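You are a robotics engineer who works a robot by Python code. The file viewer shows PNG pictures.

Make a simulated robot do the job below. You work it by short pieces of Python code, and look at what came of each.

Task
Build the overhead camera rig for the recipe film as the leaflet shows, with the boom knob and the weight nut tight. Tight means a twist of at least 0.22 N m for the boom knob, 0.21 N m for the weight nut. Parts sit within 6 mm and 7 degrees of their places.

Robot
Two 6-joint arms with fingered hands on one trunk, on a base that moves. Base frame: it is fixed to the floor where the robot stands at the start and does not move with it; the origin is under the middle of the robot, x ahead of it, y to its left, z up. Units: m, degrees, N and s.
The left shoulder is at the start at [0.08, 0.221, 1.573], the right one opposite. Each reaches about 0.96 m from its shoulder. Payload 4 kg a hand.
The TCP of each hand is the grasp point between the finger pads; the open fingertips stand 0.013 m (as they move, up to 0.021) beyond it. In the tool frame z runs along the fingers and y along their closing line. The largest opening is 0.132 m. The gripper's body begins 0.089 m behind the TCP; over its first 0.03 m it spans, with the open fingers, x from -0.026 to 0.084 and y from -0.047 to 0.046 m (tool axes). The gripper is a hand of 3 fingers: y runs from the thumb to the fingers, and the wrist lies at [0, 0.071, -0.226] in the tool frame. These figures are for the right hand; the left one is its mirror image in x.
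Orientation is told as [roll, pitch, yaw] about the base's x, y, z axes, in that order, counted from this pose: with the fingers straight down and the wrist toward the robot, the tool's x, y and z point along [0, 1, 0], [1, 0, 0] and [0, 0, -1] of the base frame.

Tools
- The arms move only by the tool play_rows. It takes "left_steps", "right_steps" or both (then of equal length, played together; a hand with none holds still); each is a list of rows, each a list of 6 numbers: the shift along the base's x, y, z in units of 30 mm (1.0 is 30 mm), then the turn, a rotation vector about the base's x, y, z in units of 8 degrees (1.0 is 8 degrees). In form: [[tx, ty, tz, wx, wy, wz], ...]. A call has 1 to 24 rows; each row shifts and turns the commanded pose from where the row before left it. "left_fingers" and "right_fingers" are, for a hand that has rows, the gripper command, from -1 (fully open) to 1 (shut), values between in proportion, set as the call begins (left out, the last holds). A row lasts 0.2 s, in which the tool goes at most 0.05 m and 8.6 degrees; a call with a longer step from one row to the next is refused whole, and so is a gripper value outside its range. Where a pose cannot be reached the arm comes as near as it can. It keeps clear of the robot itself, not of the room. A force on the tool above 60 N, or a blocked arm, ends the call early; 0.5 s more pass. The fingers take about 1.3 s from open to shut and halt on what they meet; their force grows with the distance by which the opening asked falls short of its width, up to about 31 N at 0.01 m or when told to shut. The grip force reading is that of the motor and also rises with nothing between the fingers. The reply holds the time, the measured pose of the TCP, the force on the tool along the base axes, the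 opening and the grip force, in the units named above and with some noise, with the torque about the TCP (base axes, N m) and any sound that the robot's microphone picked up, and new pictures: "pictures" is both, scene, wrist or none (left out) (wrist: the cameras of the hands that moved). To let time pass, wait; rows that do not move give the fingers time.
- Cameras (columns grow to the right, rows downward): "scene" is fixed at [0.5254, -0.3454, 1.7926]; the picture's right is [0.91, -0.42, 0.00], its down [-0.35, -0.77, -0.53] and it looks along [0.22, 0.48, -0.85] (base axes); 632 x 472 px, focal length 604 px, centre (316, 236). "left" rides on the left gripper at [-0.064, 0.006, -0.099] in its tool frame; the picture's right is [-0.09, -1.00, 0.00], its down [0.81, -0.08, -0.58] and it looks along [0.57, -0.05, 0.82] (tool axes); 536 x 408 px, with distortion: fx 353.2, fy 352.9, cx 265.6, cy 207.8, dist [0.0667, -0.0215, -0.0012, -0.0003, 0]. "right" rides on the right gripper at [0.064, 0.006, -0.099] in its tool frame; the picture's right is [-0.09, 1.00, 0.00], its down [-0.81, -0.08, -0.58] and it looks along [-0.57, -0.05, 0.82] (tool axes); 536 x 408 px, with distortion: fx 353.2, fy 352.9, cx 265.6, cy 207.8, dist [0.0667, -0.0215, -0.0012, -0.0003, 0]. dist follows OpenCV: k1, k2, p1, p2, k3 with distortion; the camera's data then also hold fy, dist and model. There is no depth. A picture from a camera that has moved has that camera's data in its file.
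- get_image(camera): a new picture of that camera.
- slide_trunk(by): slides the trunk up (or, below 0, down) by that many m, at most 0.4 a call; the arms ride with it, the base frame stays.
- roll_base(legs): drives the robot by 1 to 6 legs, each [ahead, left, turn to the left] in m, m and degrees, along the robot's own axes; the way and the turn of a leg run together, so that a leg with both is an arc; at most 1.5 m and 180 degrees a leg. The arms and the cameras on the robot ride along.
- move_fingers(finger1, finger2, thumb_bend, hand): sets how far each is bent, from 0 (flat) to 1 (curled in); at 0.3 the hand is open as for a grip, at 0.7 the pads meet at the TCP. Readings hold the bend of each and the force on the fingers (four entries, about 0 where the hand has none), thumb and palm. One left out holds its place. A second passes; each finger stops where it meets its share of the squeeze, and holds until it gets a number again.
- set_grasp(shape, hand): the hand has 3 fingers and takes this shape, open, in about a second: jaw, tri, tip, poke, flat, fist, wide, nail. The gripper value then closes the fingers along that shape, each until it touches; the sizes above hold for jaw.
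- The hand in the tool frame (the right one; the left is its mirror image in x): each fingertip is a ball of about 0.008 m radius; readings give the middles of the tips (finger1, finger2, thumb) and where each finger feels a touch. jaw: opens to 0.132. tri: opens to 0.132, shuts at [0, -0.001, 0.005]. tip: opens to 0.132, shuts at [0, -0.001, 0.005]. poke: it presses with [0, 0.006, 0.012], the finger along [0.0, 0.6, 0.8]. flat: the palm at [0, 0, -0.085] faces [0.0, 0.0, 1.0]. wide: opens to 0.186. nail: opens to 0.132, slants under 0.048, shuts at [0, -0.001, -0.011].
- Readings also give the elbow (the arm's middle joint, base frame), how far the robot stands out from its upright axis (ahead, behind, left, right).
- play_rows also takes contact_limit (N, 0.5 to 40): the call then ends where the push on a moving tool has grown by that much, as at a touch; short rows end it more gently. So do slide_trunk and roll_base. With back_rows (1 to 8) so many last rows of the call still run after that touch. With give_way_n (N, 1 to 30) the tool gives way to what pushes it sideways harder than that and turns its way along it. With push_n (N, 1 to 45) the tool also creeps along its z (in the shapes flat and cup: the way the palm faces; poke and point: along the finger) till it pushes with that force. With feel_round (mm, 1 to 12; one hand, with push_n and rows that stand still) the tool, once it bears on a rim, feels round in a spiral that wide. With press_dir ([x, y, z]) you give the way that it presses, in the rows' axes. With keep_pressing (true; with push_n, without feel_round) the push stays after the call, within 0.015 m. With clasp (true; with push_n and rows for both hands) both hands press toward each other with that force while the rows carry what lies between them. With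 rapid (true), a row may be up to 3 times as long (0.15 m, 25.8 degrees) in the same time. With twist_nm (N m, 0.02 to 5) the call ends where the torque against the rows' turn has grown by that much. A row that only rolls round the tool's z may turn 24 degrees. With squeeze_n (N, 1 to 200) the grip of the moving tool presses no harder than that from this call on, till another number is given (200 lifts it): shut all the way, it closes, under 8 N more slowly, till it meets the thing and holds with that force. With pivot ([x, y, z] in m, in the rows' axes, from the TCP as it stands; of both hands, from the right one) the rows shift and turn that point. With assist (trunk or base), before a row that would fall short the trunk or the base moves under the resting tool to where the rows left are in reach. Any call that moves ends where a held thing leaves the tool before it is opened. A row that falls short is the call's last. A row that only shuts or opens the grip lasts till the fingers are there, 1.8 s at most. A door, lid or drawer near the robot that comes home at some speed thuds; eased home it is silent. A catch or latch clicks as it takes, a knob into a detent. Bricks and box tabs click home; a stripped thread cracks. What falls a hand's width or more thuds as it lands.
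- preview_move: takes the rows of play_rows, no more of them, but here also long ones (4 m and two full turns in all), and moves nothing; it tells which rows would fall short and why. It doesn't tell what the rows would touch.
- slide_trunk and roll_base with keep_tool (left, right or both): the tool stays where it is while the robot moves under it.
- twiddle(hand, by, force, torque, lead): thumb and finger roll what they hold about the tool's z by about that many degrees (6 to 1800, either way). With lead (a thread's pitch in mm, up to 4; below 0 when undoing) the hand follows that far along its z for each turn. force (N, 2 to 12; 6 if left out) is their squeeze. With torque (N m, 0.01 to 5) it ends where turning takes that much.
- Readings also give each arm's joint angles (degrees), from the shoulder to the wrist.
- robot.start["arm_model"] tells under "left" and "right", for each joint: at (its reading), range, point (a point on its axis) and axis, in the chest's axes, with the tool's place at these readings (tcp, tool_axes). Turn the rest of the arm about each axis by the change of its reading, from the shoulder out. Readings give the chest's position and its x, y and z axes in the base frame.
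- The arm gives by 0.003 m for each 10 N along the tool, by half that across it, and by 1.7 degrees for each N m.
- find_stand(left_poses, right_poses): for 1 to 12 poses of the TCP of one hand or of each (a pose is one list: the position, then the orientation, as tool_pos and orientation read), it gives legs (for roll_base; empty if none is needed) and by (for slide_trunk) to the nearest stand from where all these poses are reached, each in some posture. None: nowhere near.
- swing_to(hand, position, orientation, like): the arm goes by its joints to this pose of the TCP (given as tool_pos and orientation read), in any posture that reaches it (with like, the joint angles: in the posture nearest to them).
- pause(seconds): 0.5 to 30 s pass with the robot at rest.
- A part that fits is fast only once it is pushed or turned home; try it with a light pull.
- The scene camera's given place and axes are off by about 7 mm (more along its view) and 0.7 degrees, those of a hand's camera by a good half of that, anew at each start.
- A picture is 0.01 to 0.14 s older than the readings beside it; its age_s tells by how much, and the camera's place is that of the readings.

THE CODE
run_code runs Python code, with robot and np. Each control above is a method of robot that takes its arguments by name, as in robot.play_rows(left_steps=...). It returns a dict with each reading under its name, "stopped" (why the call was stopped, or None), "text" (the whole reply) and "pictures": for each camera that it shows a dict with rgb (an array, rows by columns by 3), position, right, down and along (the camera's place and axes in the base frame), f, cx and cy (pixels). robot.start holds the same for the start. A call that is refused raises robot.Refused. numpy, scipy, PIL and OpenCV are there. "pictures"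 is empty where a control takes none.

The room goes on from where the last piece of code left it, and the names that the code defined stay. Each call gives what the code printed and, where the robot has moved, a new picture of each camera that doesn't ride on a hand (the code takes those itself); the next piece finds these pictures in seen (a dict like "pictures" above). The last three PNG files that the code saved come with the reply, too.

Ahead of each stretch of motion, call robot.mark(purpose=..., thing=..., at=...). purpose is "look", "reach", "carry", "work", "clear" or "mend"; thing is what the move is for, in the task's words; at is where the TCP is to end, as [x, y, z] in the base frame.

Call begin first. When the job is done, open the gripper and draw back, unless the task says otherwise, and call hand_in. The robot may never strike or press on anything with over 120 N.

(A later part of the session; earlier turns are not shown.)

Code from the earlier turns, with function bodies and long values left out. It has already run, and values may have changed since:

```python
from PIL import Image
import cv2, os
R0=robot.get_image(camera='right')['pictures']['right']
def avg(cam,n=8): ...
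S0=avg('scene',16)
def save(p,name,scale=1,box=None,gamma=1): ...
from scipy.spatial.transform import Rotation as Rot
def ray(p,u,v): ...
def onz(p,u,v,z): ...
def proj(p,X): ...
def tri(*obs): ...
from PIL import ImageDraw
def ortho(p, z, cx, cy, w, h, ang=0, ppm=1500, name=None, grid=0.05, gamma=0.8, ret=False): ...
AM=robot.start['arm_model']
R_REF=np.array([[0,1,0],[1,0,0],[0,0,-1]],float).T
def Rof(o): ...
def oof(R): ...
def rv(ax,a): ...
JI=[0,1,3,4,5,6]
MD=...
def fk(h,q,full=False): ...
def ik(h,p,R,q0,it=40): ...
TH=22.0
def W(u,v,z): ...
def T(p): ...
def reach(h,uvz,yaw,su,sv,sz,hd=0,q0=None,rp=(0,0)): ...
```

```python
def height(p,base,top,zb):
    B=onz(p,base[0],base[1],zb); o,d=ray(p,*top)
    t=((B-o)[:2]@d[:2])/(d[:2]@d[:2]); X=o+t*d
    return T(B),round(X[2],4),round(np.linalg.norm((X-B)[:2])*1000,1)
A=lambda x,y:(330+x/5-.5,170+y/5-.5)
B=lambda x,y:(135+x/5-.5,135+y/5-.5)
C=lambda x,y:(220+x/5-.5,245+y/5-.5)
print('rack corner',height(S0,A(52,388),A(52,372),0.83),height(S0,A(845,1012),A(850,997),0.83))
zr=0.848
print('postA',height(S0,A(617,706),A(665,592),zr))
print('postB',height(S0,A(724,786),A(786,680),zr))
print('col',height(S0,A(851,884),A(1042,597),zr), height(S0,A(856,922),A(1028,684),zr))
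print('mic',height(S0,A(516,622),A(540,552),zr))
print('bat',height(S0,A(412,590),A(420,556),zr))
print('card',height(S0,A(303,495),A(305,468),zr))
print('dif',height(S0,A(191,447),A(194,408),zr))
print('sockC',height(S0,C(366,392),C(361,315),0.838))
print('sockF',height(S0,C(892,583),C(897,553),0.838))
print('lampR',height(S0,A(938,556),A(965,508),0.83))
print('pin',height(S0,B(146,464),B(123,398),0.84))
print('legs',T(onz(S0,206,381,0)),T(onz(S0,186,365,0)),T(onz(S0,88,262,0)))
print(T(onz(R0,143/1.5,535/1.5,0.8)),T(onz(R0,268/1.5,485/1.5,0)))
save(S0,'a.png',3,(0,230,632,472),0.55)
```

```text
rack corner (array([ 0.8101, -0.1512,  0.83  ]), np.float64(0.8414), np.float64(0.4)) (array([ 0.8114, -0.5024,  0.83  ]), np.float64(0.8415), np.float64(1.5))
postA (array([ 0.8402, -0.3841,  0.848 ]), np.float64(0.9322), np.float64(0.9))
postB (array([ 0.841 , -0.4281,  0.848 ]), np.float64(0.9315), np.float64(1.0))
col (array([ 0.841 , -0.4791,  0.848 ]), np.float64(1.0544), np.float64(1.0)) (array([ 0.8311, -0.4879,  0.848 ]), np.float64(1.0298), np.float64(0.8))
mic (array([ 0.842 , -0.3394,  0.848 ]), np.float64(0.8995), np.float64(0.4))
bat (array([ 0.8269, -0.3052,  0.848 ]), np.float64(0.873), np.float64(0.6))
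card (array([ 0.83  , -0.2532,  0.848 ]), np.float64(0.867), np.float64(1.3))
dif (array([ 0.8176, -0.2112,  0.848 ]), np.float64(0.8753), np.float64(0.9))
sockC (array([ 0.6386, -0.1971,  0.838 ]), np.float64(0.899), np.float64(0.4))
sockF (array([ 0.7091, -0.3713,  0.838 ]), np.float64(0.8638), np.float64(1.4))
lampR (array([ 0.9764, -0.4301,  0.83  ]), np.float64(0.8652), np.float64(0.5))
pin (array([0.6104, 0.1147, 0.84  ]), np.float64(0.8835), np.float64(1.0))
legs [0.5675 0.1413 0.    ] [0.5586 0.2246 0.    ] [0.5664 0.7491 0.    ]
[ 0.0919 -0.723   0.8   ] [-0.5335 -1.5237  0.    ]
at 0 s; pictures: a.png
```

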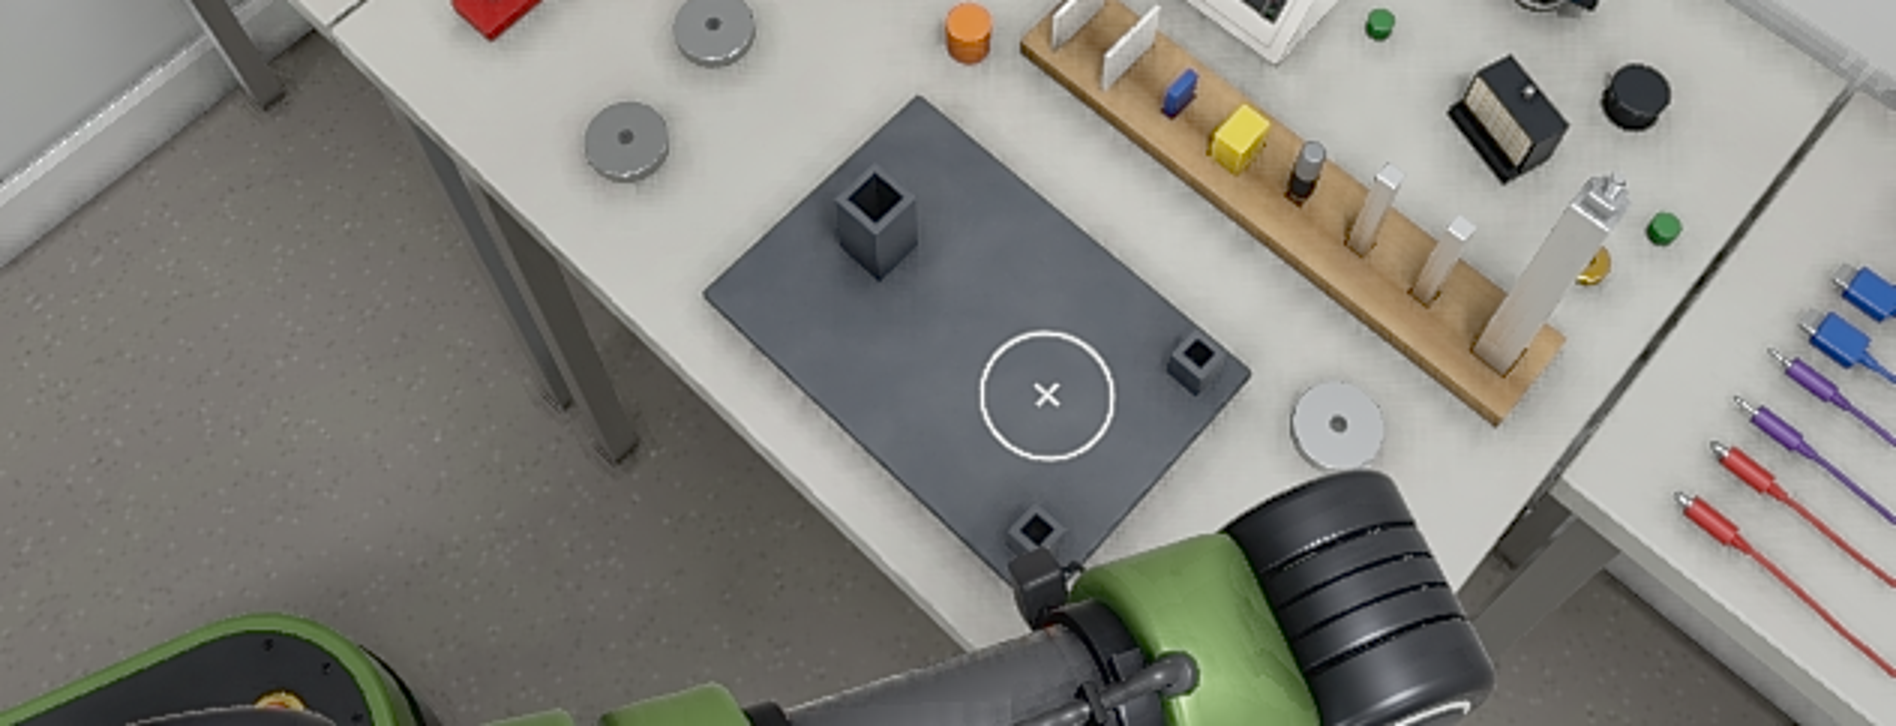

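```python
def Rt(psi,tau=0,tdir=0):
    # table-frame tool orientation: yaw psi, fingers tilted by tau toward direction tdir
    ax=np.array([np.sin(np.radians(tdir)),-np.cos(np.radians(tdir)),0])
    return rv(ax,np.radians(tau))@Rof([0,0,psi])
def reachT(h,p,R,su,sv,sz,hd=0):
    Rb=rv([0,0,1],np.radians(hd)); pc=Rb.T@(np.array(p)-[su,sv,sz]); Rc=Rb.T@R
    sg=-1 if h=='right' else 1
    w=pc+Rc@[0,0.071,-0.226]; d=np.degrees(np.arctan2(w[1]-sg*0.221,w[0]-0.075))
    y=(np.degrees(np.arctan2(Rc[1,1],Rc[0,1]))-d+180)%360-180
    return ik(h,pc,Rc,[sg*d,20,70,sg*35*np.sin(np.radians(y)),-85,sg*y*0.9],60)
KP=[('right','postA',(0.84,-0.384,0.915),(-90,45)),('right','postB',(0.84,-0.428,0.95),(-90,45)),('right','sockN',(0.588,-0.363,0.96),(-90,45)),
('right','lampR',(0.96,-0.405,0.857),(166,)),('right','lampR>N',(0.588,-0.363,0.97),(90,)),('right','lampR>F',(0.719,-0.363,0.97),(90,)),
('left','lampL',(0.82,-0.022,0.857),(40,)),('left','lampL>F',(0.719,-0.363,0.97),(-90,)),('left','lampL>N',(0.588,-0.363,0.97),(-90,)),
('right','g2',(0.972,-0.505,0.842),(-100,)),('right','g>N',(0.588,-0.363,0.98),(-100,)),
('right','col',(0.841,-0.479,1.0),(-90,45)),('right','col>',(0.653,-0.183,1.08),(-90,45)),
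('left','boom',(0.70,0.112,0.84),(90,)),('left','boom>',(0.653,-0.21,1.07),(0,)),('left','boom',(0.70,0.112,0.84),(-90,)),('left','boom>',(0.653,-0.21,1.07),(180,)),
('right','knob',(1.03,-0.446,0.847),(-130,)),('right','knob>',(0.653,-0.183,1.08),(-90,)),('right','knob>',(0.653,-0.183,1.06),(-135,)),('right','knob>',(0.653,-0.183,1.06),(180,)),('right','knob>',(0.653,-0.183,1.06),(140,)),
('right','cam',(1.077,-0.347,0.88),(-78,20)),('right','cam>',(0.653,-0.316,1.12),(-90,20)),('right','card>',(0.653,-0.33,1.13),(-90,0)),('left','card>',(0.653,-0.33,1.13),(90,0)),
('left','w2',(0.598,-0.027,0.84),(130,)),('left','w>',(0.653,-0.115,1.10),(130,))]
for st in [(0.28,-0.18,0),(0.26,-0.2,10)]:
  print(st)
  for h,n,p,o in KP:
    out=[]
    for sz in (1.585,1.5,1.4,1.3,1.25):
        q,e=reachT(h,p,Rt(*o),st[0],st[1],sz,st[2])
        if e<1e-3: out.append((sz,np.round(q).astype(int).tolist()))
    print(h,n,o,[s for s,_ in out],out[0][1] if out else None)
```

```text
(0.28, -0.18, 0)
right postA (-90, 45) [1.585, 1.5, 1.4, 1.3, 1.25] [9, -4, 77, 61, -55, 35]
right postB (-90, 45) [1.585, 1.5, 1.4, 1.3, 1.25] [17, -4, 84, 58, -65, 37]
right sockN (-90, 45) [1.585, 1.5, 1.4] [24, -42, 110, 63, -65, 22]
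right lampR (166,) [1.5, 1.4, 1.3, 1.25] [-1, 28, 51, -15, -41, -156]
right lampR>N (90,) [1.585] [-25, -19, 111, -38, -108, -72]
right lampR>F (90,) [1.585, 1.5] [-17, 0, 94, -39, -104, -80]
left lampL (40,) [1.5] [-2, 24, 57, 27, -111, 45]
left lampL>F (-90,) [1.585] [-53, 43, 29, -24, -104, -37]
left lampL>N (-90,) [] None
right g2 (-100,) [1.4, 1.3, 1.25] [16, 47, 31, 40, -85, 78]
right g>N (-100,) [1.585, 1.5] [8, -25, 117, 40, -91, 93]
right col (-90, 45) [1.585, 1.5, 1.4, 1.3, 1.25] [24, -3, 91, 56, -76, 40]
right col> (-90, 45) [1.585, 1.5] [-47, -28, 125, 4, -40, 119]
left boom (90,) [1.585, 1.5, 1.4] [23, 4, 67, 36, -89, 61]
left boom> (0,) [] None
left boom (-90,) [1.585, 1.5, 1.4, 1.3] [0, -1, 72, -41, -76, -78]
left boom> (180,) [1.585, 1.5, 1.4] [-48, -5, 116, -29, -83, -136]
right knob (-130,) [1.4, 1.3, 1.25] [9, 51, 25, 40, -59, 105]
right knob> (-90,) [1.585, 1.5] [-27, -6, 118, 35, -92, 124]
right knob> (-135,) [1.585, 1.5] [-34, -11, 120, 7, -70, 169]
right knob> (180,) [1.585, 1.5, 1.4] [-44, -9, 118, -27, -79, -138]
right knob> (140,) [1.585, 1.5] [-47, -2, 111, -41, -103, -104]
right cam (-78, 20) [1.3, 1.25] [1, 51, 46, 39, -88, 72]
right cam> (-90, 20) [1.585, 1.5] [-4, -22, 137, 39, -91, 96]
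right card> (-90, 0) [1.585] [0, -8, 129, 44, -114, 112]
left card> (90, 0) [1.585, 1.5, 1.4] [-45, 10, 109, 27, -88, 142]
left w2 (130,) [1.585, 1.5, 1.4, 1.3] [-4, -23, 91, 40, -46, 111]
left w> (130,) [1.585, 1.5] [-22, -14, 129, 18, -80, 154]
(0.26, -0.2, 10)
right postA (-90, 45) [1.585, 1.5, 1.4, 1.3, 1.25] [19, -7, 80, 61, -55, 35]
right postB (-90, 45) [1.585, 1.5, 1.4, 1.3, 1.25] [27, -7, 87, 58, -65, 36]
right sockN (-90, 45) [1.585, 1.5, 1.4] [38, -45, 111, 63, -67, 18]
right lampR (166,) [1.5, 1.4, 1.3, 1.25] [8, 24, 57, -15, -43, -157]
right lampR>N (90,) [1.585] [-18, -21, 113, -37, -109, -69]
right lampR>F (90,) [1.585] [-8, -3, 97, -39, -105, -79]
left lampL (40,) [1.5] [-11, 40, 28, 25, -100, 38]
left lampL>F (-90,) [1.5] [-58, 44, 42, -28, -115, -48]
left lampL>N (-90,) [] None
right g2 (-100,) [1.4, 1.3, 1.25] [26, 41, 43, 40, -89, 81]
right g>N (-100,) [1.585, 1.5] [18, -27, 119, 40, -90, 93]
right col (-90, 45) [1.585, 1.5, 1.4, 1.3, 1.25] [35, -6, 94, 57, -76, 39]
right col> (-90, 45) [1.585, 1.5] [-42, -29, 126, -2, -39, 125]
left boom (90,) [1.585, 1.5, 1.4] [11, 14, 53, 37, -85, 60]
left boom> (0,) [] None
left boom (-90,) [1.585, 1.5, 1.4, 1.3] [-8, 9, 60, -42, -73, -78]
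left boom> (180,) [1.585, 1.5, 1.4] [-50, 0, 110, -25, -79, -142]
right knob (-130,) [1.4, 1.3, 1.25] [19, 43, 39, 37, -65, 110]
right knob> (-90,) [1.585, 1.5] [-18, -8, 120, 34, -91, 126]
right knob> (-135,) [1.585] [-27, -13, 122, 6, -69, 172]
right knob> (180,) [1.585, 1.5, 1.4] [-37, -10, 119, -28, -81, -136]
right knob> (140,) [1.585] [-40, -4, 113, -42, -105, -103]
right cam (-78, 20) [1.4, 1.3, 1.25] [11, 49, 33, 40, -77, 62]
right cam> (-90, 20) [1.585] [5, -25, 139, 38, -90, 96]
right card> (-90, 0) [1.585] [9, -11, 132, 44, -113, 112]
left card> (90, 0) [1.585, 1.5, 1.4] [-49, 15, 101, 30, -89, 136]
left w2 (130,) [1.585, 1.5, 1.4, 1.3, 1.25] [-11, -14, 85, 40, -50, 110]
left w> (130,) [1.585, 1.5, 1.4] [-26, -6, 122, 21, -82, 150]
at 0 s; pictures: none, as the robot has not moved
```

```python
from scipy.spatial.transform import Slerp
from scipy.ndimage import gaussian_filter1d
RZ=rv([0,0,1],np.radians(TH))
ST=dict(robot.start)
def upd(r):
    for k,v in r.items():
        if k not in('pictures',): ST[k]=v
    return r
def poseB(h): return np.array(ST[h+'_tool_pos'],float),Rof(ST[h+'_orientation'])
def pose(h):
    p,R=poseB(h); return RZ.T@p,RZ.T@R
def path(p0,R0,wps,v=0.04,w=8.0,sm=0.6,n=None):
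    # wps: (p,R[,v]) ; returns list of poses, one per row
    P=[np.array(p0,float)];Rs=[R0];t=[0.]
    for wp in wps:
        p=np.array(wp[0],float);R=Rs[-1] if wp[1] is None else wp[1]; vv=wp[2] if len(wp)>2 else v
        d=np.linalg.norm(p-P[-1]);a=np.degrees(Rot.from_matrix(R@Rs[-1].T).magnitude())
        t.append(t[-1]+max(d/vv,a/w,1e-3));P.append(p);Rs.append(R)
    t=np.array(t);P=np.array(P);dt=0.02;pad=2.0*sm
    tt=np.arange(-pad-3*sm-dt,t[-1]+pad+3*sm+2*dt,dt);tc=np.clip(tt,0,t[-1])
    PP=np.stack([np.interp(tc,t,P[:,i]) for i in range(3)],1)
    Q=Slerp(t,Rot.from_matrix(np.array(Rs)))(tc).as_quat()
    for i in range(1,len(Q)):
        if Q[i]@Q[i-1]<0:Q[i]*=-1
    if sm>0: PP=gaussian_filter1d(PP,sm/dt,axis=0,mode='nearest');Q=gaussian_filter1d(Q,sm/dt,axis=0,mode='nearest')
    t0,t1=-1.2*sm,t[-1]+1.2*sm
    N=int(np.ceil(t1-t0-1e-6)) if n is None else n
    N=max(N,1)
    ts=np.linspace(t0,t1,N+1)[1:]
    out=[(np.array([np.interp(x,tt,PP[:,i]) for i in range(3)]),Rot.from_quat([np.interp(x,tt,Q[:,i]) for i in range(4)]).as_matrix()) for x in ts]
    out[-1]=(P[-1],Rs[-1]); return out
def rows_of(p0,R0,ps):
    rows=[];p,R=p0,R0
    for q,S in ps:
        rows.append(np.r_[RZ@(q-p)/0.03,RZ@np.degrees(Rot.from_matrix(S@R.T).as_rotvec())/8].round(5).tolist());p,R=q,S
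    return rows
def chest():
    return np.array(ST['chest position']),np.array(ST['chest axes']).T
def ikpath(h,ps,dz=0):
    c,Rc=chest(); c=c+[0,0,dz]; q=np.array(ST[h+'_joint angles'])[JI]; out=[]
    for p,R in ps:
        q,e=ik(h,Rc.T@(RZ@p-c),Rc.T@RZ@R,q); out.append((q.copy(),e))
    return out
def mk(left=None,right=None,**k):
    pl={}
    for h,w_ in (('left',left),('right',right)):
        if w_ is not None: pl[h]=path(*pose(h),w_,**k)
    n=max(len(x) for x in pl.values())
    for h,w_ in (('left',left),('right',right)):
        if w_ is not None and len(pl[h])<n: pl[h]=path(*pose(h),w_,**{**k,'n':n})
    return pl
def check(pl,verbose=False):
    for h,ps in pl.items():
        o=ikpath(h,ps); Q=np.array([q for q,e in o]); E=np.array([e for q,e in o])
        print(h,len(ps),'rows; IK worst %.1f mm'%(E.max()*1000),'bad rows',np.where(E>1e-3)[0].tolist(),'min',Q.min(0).round().astype(int),'max',Q.max(0).round().astype(int),'end',Q[-1].round().astype(int))
    if max(len(p) for p in pl.values())<=24:
        print(robot.preview_move(**{h+'_steps':rows_of(*pose(h),ps) for h,ps in pl.items()})['text'][:500])
def psi_of(R): return np.degrees(np.arctan2(R[1,1],R[0,1]))
def show(r,hs=('left','right')):
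    if r.get('stopped'): print('STOPPED:',r['stopped'])
    for h in hs:
        p,R=pose(h)
        print(f"t={ST['t']} {h} uvz",p,'psi %.1f'%psi_of(R),'z',R[:,2].round(3),'F',(RZ.T@np.array(ST[h+'_force'])).round(1),'M',(RZ.T@np.array(ST[h+'_ft_torque'])).round(2),'w',ST[h+'_grip_width'],'gf',ST[h+'_grip_force'],'ff',ST[h+'_finger forces'],'q',np.array(ST[h+'_joint angles'])[JI].round().astype(int))
    known=('t','left_','right_','trunk travel','robot x','stands out','chest ')
    for ln in r['text'].split('\n'):
        if ln.strip() and not (ln.startswith('t:') or any(ln.startswith(k) for k in known[1:])): print('  >',ln)
    for ln in r['text'].split('\n'):
        if 'touch' in ln and (ln.startswith('left_') or ln.startswith('right_')) and any(ln.startswith(h) for h in hs): print('  >',ln)
def play(pl,hold=0,**kw):
    rows={h:rows_of(*pose(h),ps)+[[0]*6]*hold for h,ps in pl.items()}
    n=len(next(iter(rows.values()))); nc=int(np.ceil(n/24)); b=np.linspace(0,n,nc+1).round().astype(int)
    for i in range(nc):
        r=upd(robot.play_rows(**{h+'_steps':x[b[i]:b[i+1]] for h,x in rows.items()},**kw))
        if r.get('stopped'): break
    show(r,tuple(pl)); return r
def mark(purpose,thing,uvz): robot.mark(purpose=purpose,thing=thing,at=[float(x) for x in (RZ@np.array(uvz,float)).round(3)])
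# ready poses, given in the robot's frame (it stands at heading 0 now), then expressed in table axes
SU,SV=0.28,-0.18
def pre(uvz,R): return RZ.T@(np.array(uvz)-[SU,SV,0]),RZ.T@R
rR=pre((0.70,-0.38,1.03),Rt(-90,35)); rL=pre((0.74,-0.04,1.07),Rt(-90,30))
pL,RL=pose('left')
pl=mk(left=[(pL+[0.0,-0.03,0.06],rv(RZ.T@np.array([0,-1,0]),np.radians(14))@rv([0,0,1],np.radians(-14))@RL),rL],right=[rR])
check(pl)
print(W(SU,SV,0))
```

```text
left 15 rows; IK worst 8.0 mm bad rows [0, 1, 2] min [ -30  -11   59  -50 -115  -68] max [  41   30  120  -27 -101  -49] end [ -30  -10  118  -50 -101  -62]
right 15 rows; IK worst 62.9 mm bad rows [0, 1, 2, 3, 4, 5, 6, 7] min [   5  -26   36   -1 -115   -3] max [ 15  42 121  48 -78  61] end [ 13 -26 121  48 -78  61]
left hand would fall short: row 1, 2 (row 1: joint 5 at its end (1 is at the shoulder); short by 0.008 m and 2.0 degrees; another posture of the arm reaches the last pose; with assist the robot looks for a place from which the rows are in reach)
right hand would fall short: row 1, 2, 3, 4, 5, 6, 7, 8, 9, 10, 11, 12, 13, 14, 15 (row 1: joint 5 at its end (1 is at the shoulder); short by 0.006 m and 2.0 degrees; another posture of the arm reaches the last pose; with assist the robot looks for a pl
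[ 0.327 -0.062  0.   ]
at 0 s; pictures: scene
```

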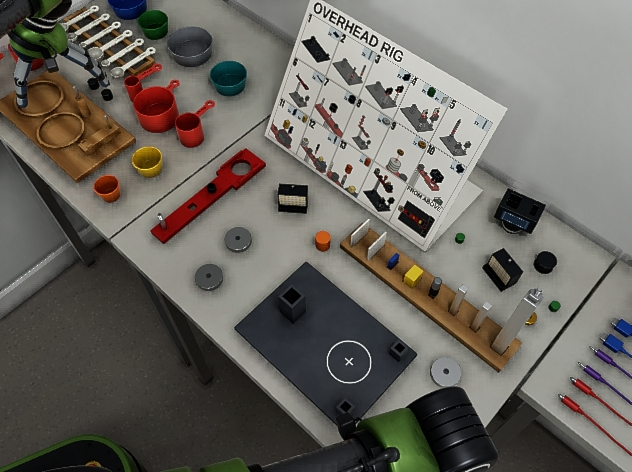

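```python
def fkT(h,q):
    c,Rc=chest(); p,R=fk(h,q); return RZ.T@(c+Rc@p),RZ.T@Rc@R
def ikT(h,p,R,q0=None):
    c,Rc=chest(); pc=Rc.T@(RZ@np.array(p)-c); Rr=Rc.T@RZ@R
    if q0 is None: return reachT(h,pc,Rr,0,0,0)
    return ik(h,pc,Rr,q0,60)
def jpath(h,wps,v=0.04,w=8.0,sm=0.6,n=None,start=None):
    # joint-space path through poses, resampled so that the tool keeps to the row limits
    p0,R0=pose(h) if start is None else start
    q,_=ikT(h,p0,R0,np.array(ST[h+'_joint angles'])[JI] if start is None else None); dense=[]
    if _>1e-3: q=np.array(ST[h+'_joint angles'])[JI]
    for wp in wps:
        q1,e=ikT(h,wp[0],wp[1]); assert e<1e-3,(h,wp[0],q1,e)
        for s in np.linspace(0,1,13)[1:]: dense.append(fkT(h,q+(q1-q)*s)+((wp[2],) if len(wp)>2 else ()))
        q=q1
    return dense
pl=mk(left=jpath('left',[rL]),right=jpath('right',[rR]))
check(pl)
for h in pl: print(h,np.array([RZ@p for p,R in pl[h]])[::2].T)
```

```text
left 15 rows; IK worst 0.0 mm bad rows [] min [ -30  -10   55  -50 -115  -62] max [  39   31  118  -28 -101  -47] end [ -30  -10  118  -50 -101  -62]
right 15 rows; IK worst 0.0 mm bad rows [] min [   5  -26   32   -2 -114   -3] max [ 13  44 121  48 -78  61] end [ 13 -26 121  48 -78  61]
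every row is in reach
left fingertips at the last pose, as now bent (base frame): [[0.451, 0.065, 1.06], [0.472, 0.065, 1.072], [0.461, 0.214, 1.067]]
right fingertips at the last pose, as now bent (base frame): [[0.431, -0.275, 1.034], [0.411, -0.275, 1.02], [0.421, -0.126, 1.027]]
left [[0.4507 0.4876 0.5157 0.5297 0.5286 0.5127 0.4833 0.46  ]
 [0.5821 0.5236 0.4542 0.3809 0.3072 0.237  0.1744 0.14  ]
 [0.9844 0.9804 0.981  0.9874 1.0004 1.0208 1.0489 1.07  ]]
right [[ 0.6221  0.6138  0.5949  0.5665  0.5308  0.49    0.4468  0.42  ]
 [-0.2716 -0.2668 -0.2603 -0.252  -0.2413 -0.2278 -0.2114 -0.2   ]
 [ 0.9776  0.942   0.9198  0.9151  0.9271  0.9549  0.9976  1.03  ]]
at 0 s; pictures: scene
```

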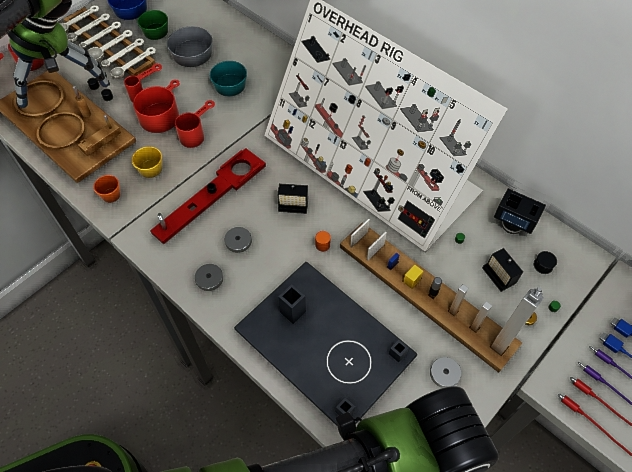

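```python
dl=jpath('left',[rL]); dr=jpath('right',[rR])
dl=[(p+[0,0,0.025*np.sin(np.pi*(i+1)/12)],R) for i,(p,R) in enumerate(dl)]
dr=[(p+[0,0,0.045*np.sin(np.pi*(i+1)/12)],R) for i,(p,R) in enumerate(dr)]
pl=mk(left=dl,right=dr)
ok=all(e<1e-3 for h in pl for q,e in ikpath(h,pl[h])); print(ok)
if ok:
    mark('reach','lamp post',rR[0])
    r=play(pl); print(r['text'])
    S1=avg('scene',16)
```

```text
True
t=4.5 left uvz [ 0.4775 -0.041   1.0716] psi -111.8 z [ 0.465 -0.188 -0.865] F [-0.3  0.2  0.7] M [-0.    0.02 -0.03] w 0.1317 gf 0.1 ff [0.0, 0.0, 0.0, 0.0, 0.0, 0.0] q [ -30  -11  119  -50 -101  -62]
t=4.5 right uvz [ 0.3127 -0.3421  1.0313] psi -112.1 z [ 0.529 -0.213 -0.821] F [-0.4 -0.3  0.2] M [-0.02  0.04 -0.01] w 0.1317 gf 0.2 ff [0.0, 0.1, 0.0, 0.0, 0.0, 0.1] q [ 14 -26 122  48 -78  60]
  > left joints allow a turn about the tool's z of: [100.0, -30.0]
  > right joints allow a turn about the tool's z of: [70.0, -260.0]
t: 4.5
left_tool_pos: [0.4581, 0.1409, 1.0716]
left_orientation: [30.1, -0.1, -89.8]
left_force: [-0.4, 0.1, 0.7]
left_ft_torque: [-0.01, 0.02, -0.03]
left_grip_width: 0.1317
left_grip_force: 0.1
left_shape: jaw
left_bend: [0.3, 0.3, 0.3]
left_finger forces: [0.0, 0.0, 0.0, 0.0, 0.0, 0.0]
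left_fingertips: [[-0.0122, 0.0736, 0.0062], [0.0122, 0.0738, 0.0051], [-0.0007, -0.0753, 0.0037]]
left_joint angles: [-29.6, -10.7, 0.0, 118.7, -49.6, -101.0, -62.2]
left_elbow: [0.0524, 0.2349, 1.1971]
right_tool_pos: [0.4181, -0.2, 1.0313]
right_orientation: [34.8, 0.1, -90.1]
right_force: [-0.3, -0.4, 0.2]
right_ft_torque: [-0.03, 0.03, -0.01]
right_grip_width: 0.1317
right_grip_force: 0.2
right_shape: jaw
right_bend: [0.3, 0.3, 0.3]
right_finger forces: [0.0, 0.1, 0.0, 0.0, 0.0, 0.1]
right_fingertips: [[0.0114, 0.0744, 0.0048], [-0.0115, 0.0729, 0.0046], [-0.0002, -0.0756, 0.004]]
right_joint angles: [13.7, -25.9, 0.0, 121.7, 48.2, -77.9, 60.5]
right_elbow: [-0.0458, -0.1907, 1.2176]
left joints allow a turn about the tool's z of: [100.0, -30.0]
right joints allow a turn about the tool's z of: [70.0, -260.0]
trunk travel left (down, up): [-0.826, 0.014]
robot x, y, heading: [0.0027, 0.0014, 0.2]
stands out: [0.483, 0.29, 0.318, 0.337]
chest position: [0.0007, 0.0006, 1.5728]
chest axes: [[1.0, 0.0, -0.0009], [0.0, 1.0, 0.0001], [0.0009, -0.0001, 1.0]]
at 5 s; pictures: scene
```

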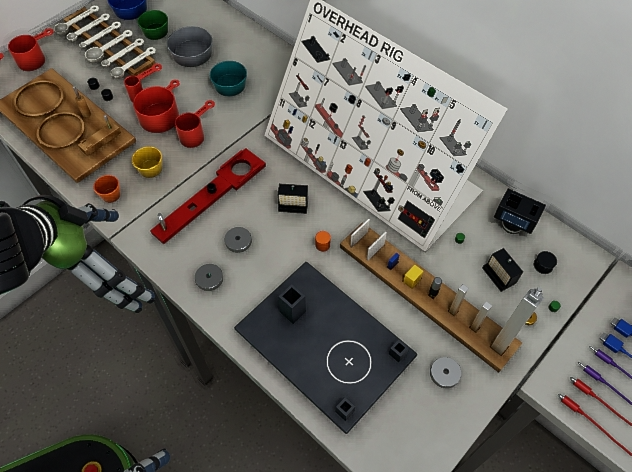

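```python
PICS={}
def snap(cam,name,n=4):
    ps=[robot.get_image(camera=cam)['pictures'][cam] for _ in range(n)]
    p=dict(ps[-1]); p['rgb']=np.mean([np.asarray(q['rgb']).astype(np.float32) for q in ps],0)
    for k in('position','right','down','along'): p[k]=np.mean([q[k] for q in ps],0)
    p['cam']=cam; p['spread']=np.std([q['position'] for q in ps],0)
    if cam!='scene': p['tcp']=pose(cam)
    PICS[name]=p; return p
a=snap('left','L1'); b=snap('right','R1'); print(a['spread'])
S1['cam']='scene'; PICS['S1']=S1
mark('reach','lamp post',(0.70,-0.38,1.03))
r=upd(robot.roll_base(legs=[[0.307,-0.125,21.8]])); show(r)
print(ST['robot x, y, heading'],T(np.r_[ST['robot x, y, heading'][:2],0]))
a=snap('left','L2',8); b=snap('right','R2',8)
save(np.rot90(a['rgb'],2),'a.png',2.5); save(np.rot90(b['rgb'],2),'b.png',2)
```

```text
[0. 0. 0.]
t=7.0 left uvz [ 0.7344 -0.0314  1.0713] psi -89.4 z [ 0.503  0.002 -0.864] F [0.1 0.3 0.4] M [-0.    0.02 -0.02] w 0.1317 gf 0.0 ff [0.1, 0.1, 0.0, 0.1, 0.1, 0.0] q [ -30  -11  119  -50 -101  -62]
t=7.0 right uvz [ 0.6965 -0.3724  1.033 ] psi -89.8 z [ 0.574  0.003 -0.819] F [-0.7 -0.2  0.3] M [-0.02  0.03  0.  ] w 0.1317 gf 0.0 ff [0.0, 0.0, 0.0, 0.1, 0.1, 0.0] q [ 14 -26 122  48 -78  60]
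[0.3239, -0.0549, 22.5] [ 0.2797 -0.1722  0.    ]
at 7 s; pictures: scene, a.png, b.png
```

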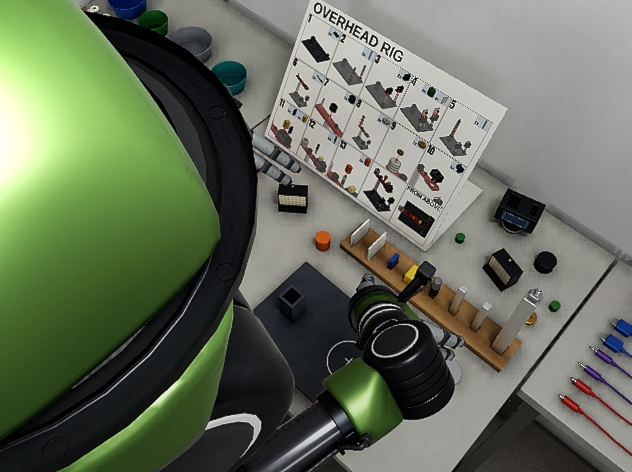

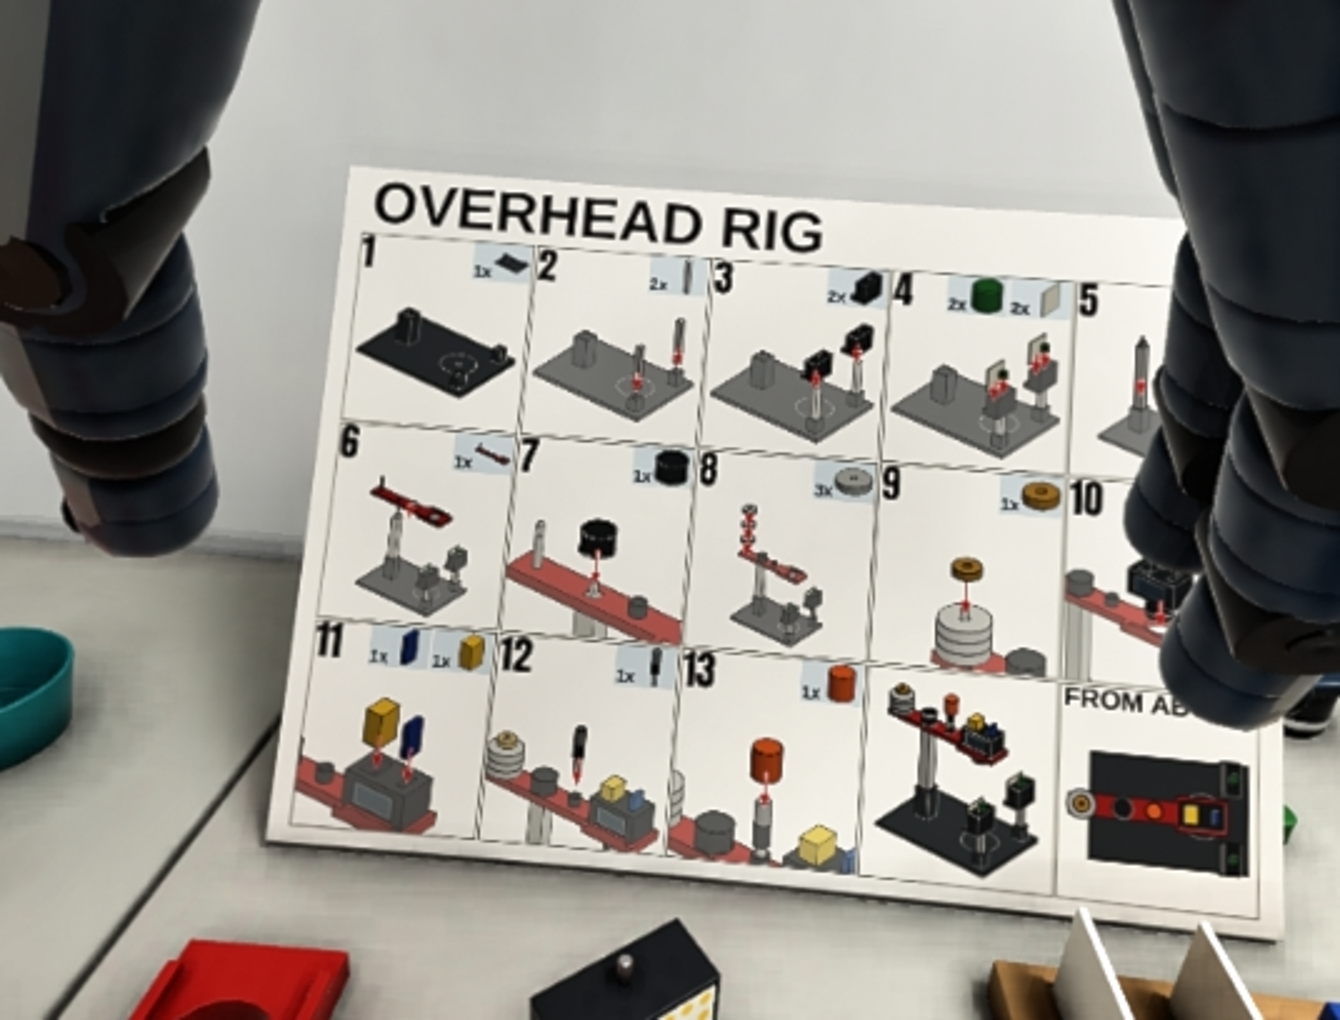

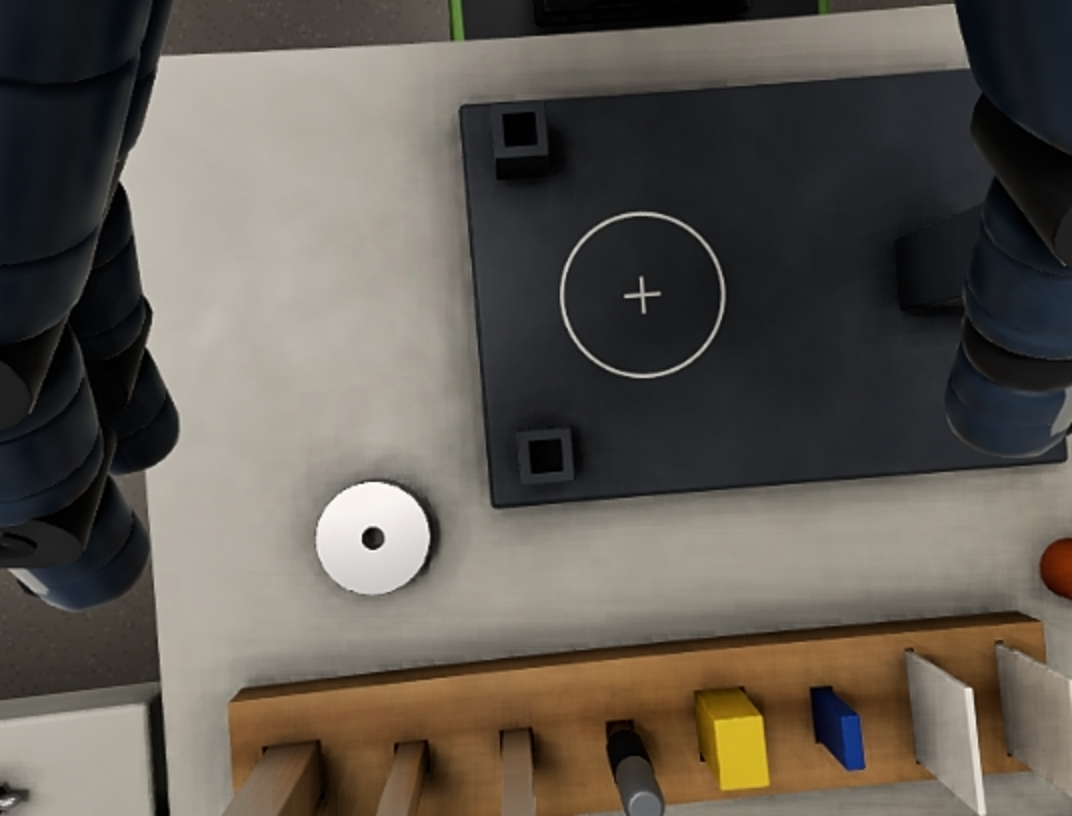

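```python
a=snap('left','L2',24); im=np.rot90(a['rgb'],2)
save(im,'a.png',9,(280,98,435,190),0.7); save(im,'b.png',9,(340,265,510,365),0.6)
b=PICS['R2']; 
print(np.rot90(b['rgb'],2).shape)
```

```text
(408, 536, 3)
at 7 s; pictures: a.png, b.png
```

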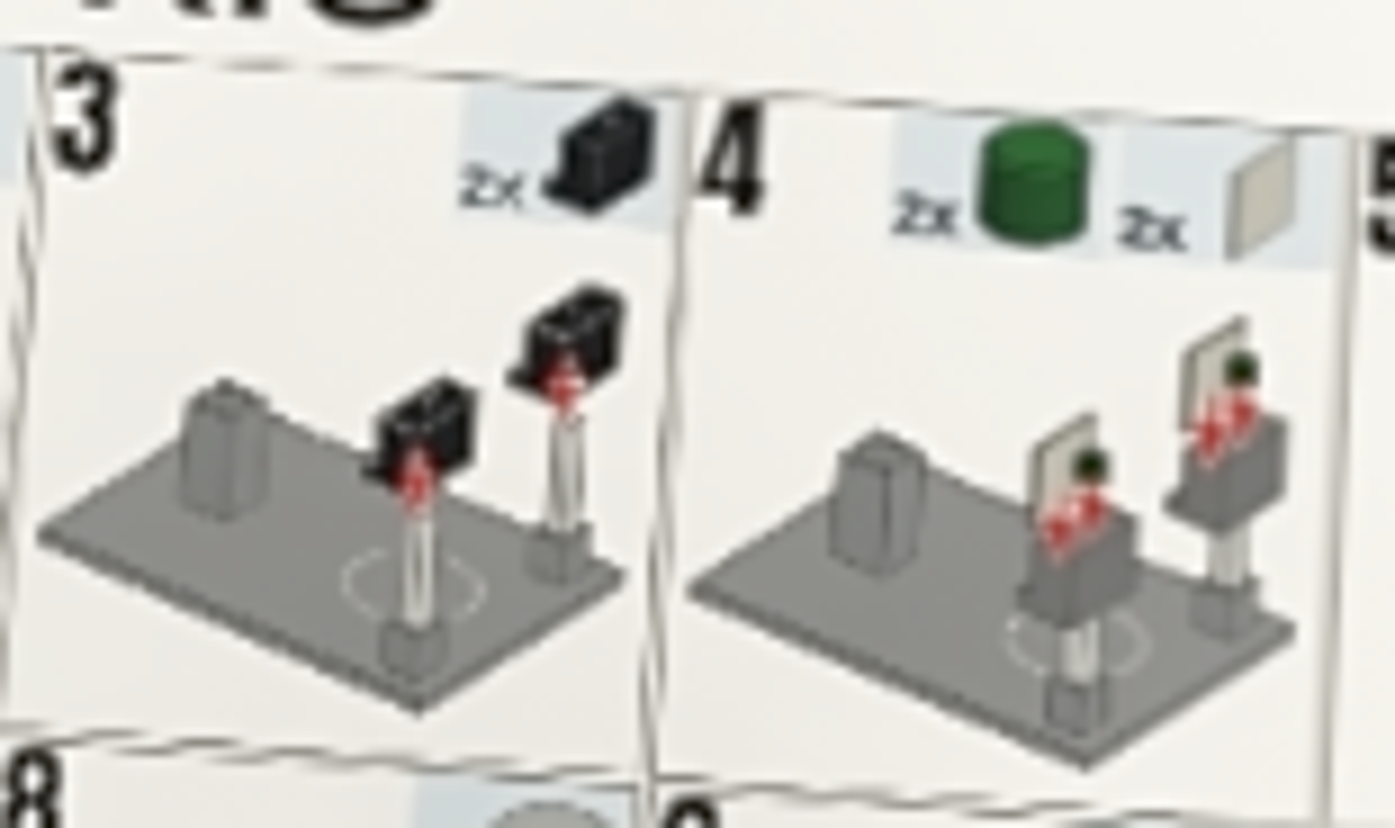

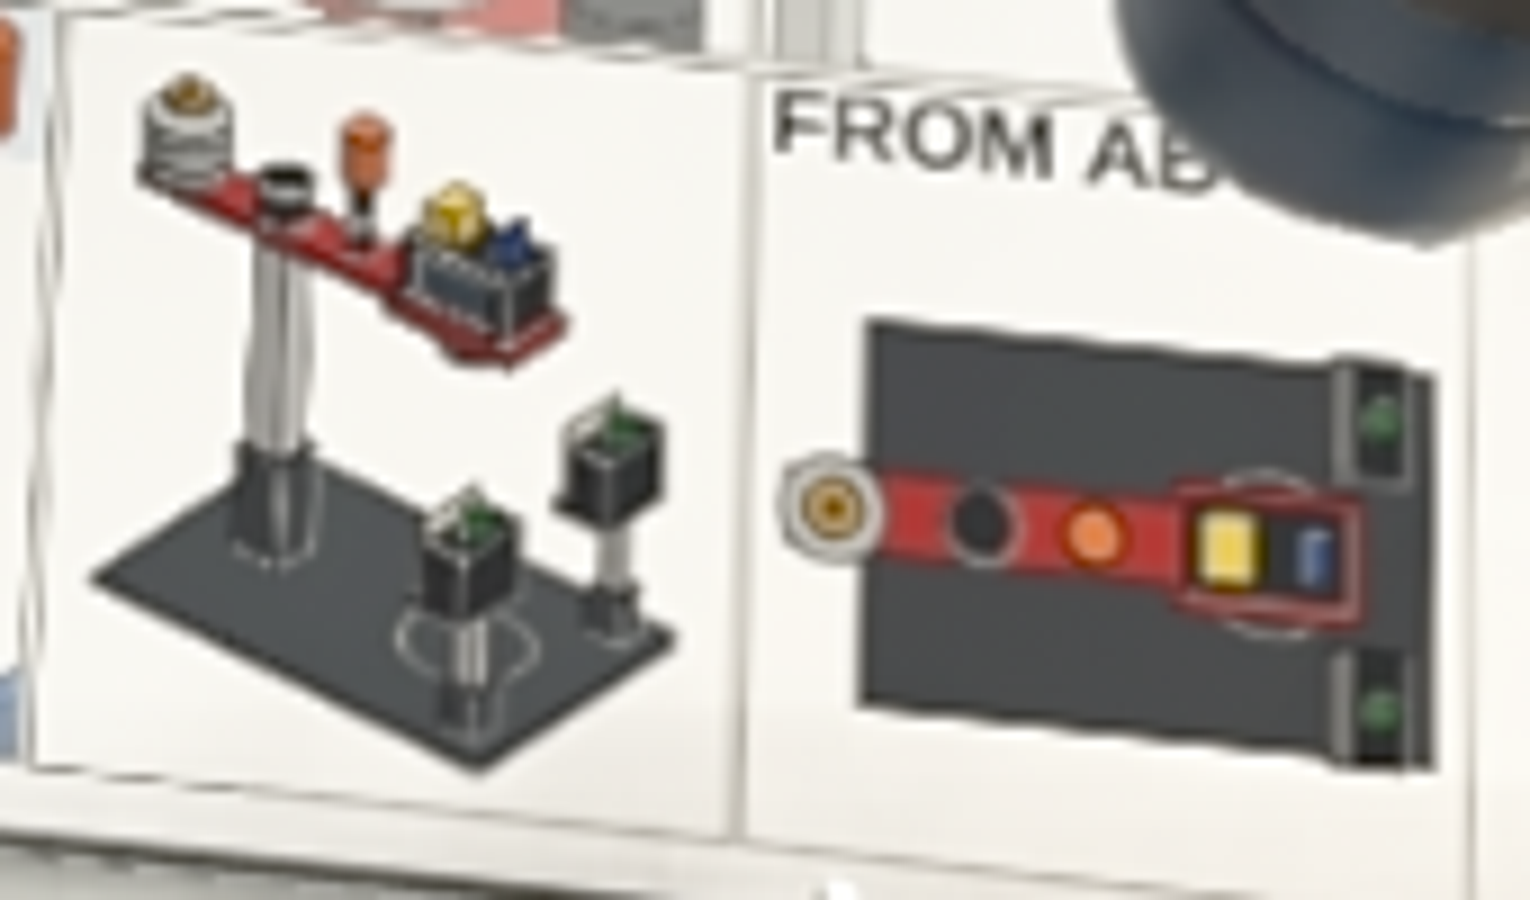

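```python
def tv(p):
    # picture with camera data in table axes
    q=dict(p)
    for k in('position','right','down','along'): q[k]=RZ.T@np.array(p[k])
    return q
def view(p,name,scale=2,box=None,gamma=0.8,pts=None,lines=None,circ=None,ticks=True):
    a=np.clip(p['rgb'],0,255); a=255*(a/255)**gamma
    Hh,Ww=a.shape[:2]; box=box or (0,0,Ww,Hh); box=[int(round(x)) for x in box]
    I=Image.fromarray(a.round().astype(np.uint8)).crop(box); I=I.resize((int(I.width*scale),int(I.height*scale)),Image.BICUBIC); D=ImageDraw.Draw(I)
    f=lambda q:((q[0]+.5-box[0])*scale,(q[1]+.5-box[1])*scale)
    for q in (pts if pts is not None else []):
        u,v=f(q); D.line([u-5,v,u+5,v],fill=(255,0,255)); D.line([u,v-5,u,v+5],fill=(255,0,255))
    for L in (lines or []): D.line([f(q) for q in L],fill=(0,255,0))
    for q,r_ in (circ or []):
        u,v=f(q); D.ellipse([u-r_*scale,v-r_*scale,u+r_*scale,v+r_*scale],outline=(0,255,0))
    if ticks:
        st=10 if scale>=4 else 50
        for x in range(-(-box[0]//st)*st,box[2],st): u,_=f((x,0)); D.line([u,0,u,6],fill=(255,255,0)); D.text((u+2,6),str(x),fill=(255,255,0))
        for y in range(-(-box[1]//st)*st,box[3],st): _,v=f((0,y)); D.line([0,v,6,v],fill=(255,255,0)); D.text((8,v-5),str(y),fill=(255,255,0))
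    if name: I.save(name)
    return I
for h,n,fn in (('right','R2','a.png'),('left','L2','b.png')):
    p=tv(PICS[n]); t,R=p['tcp']; tips=np.array(ST[h+'_fingertips'])@R.T+t
    print(h,'cam in tool',R.T@(p['position']-t),R.T@p['right'],R.T@p['along'])
    q=proj(p,tips); rr=353*0.008/((tips-p['position'])@p['along'])
    view(p,fn,2.2,gamma=0.6,circ=list(zip(q,rr)))
view(PICS['L1'],'c.png',2.2)
```

```text
right cam in tool [ 0.0632  0.0071 -0.098 ] [-0.0905  0.9959 -0.0004] [-0.5718 -0.0516  0.8188]
left cam in tool [-0.0639  0.0073 -0.0994] [-0.0909 -0.9958 -0.0001] [ 0.5729 -0.0524  0.818 ]
at 7 s; pictures: a.png, b.png, c.png
```

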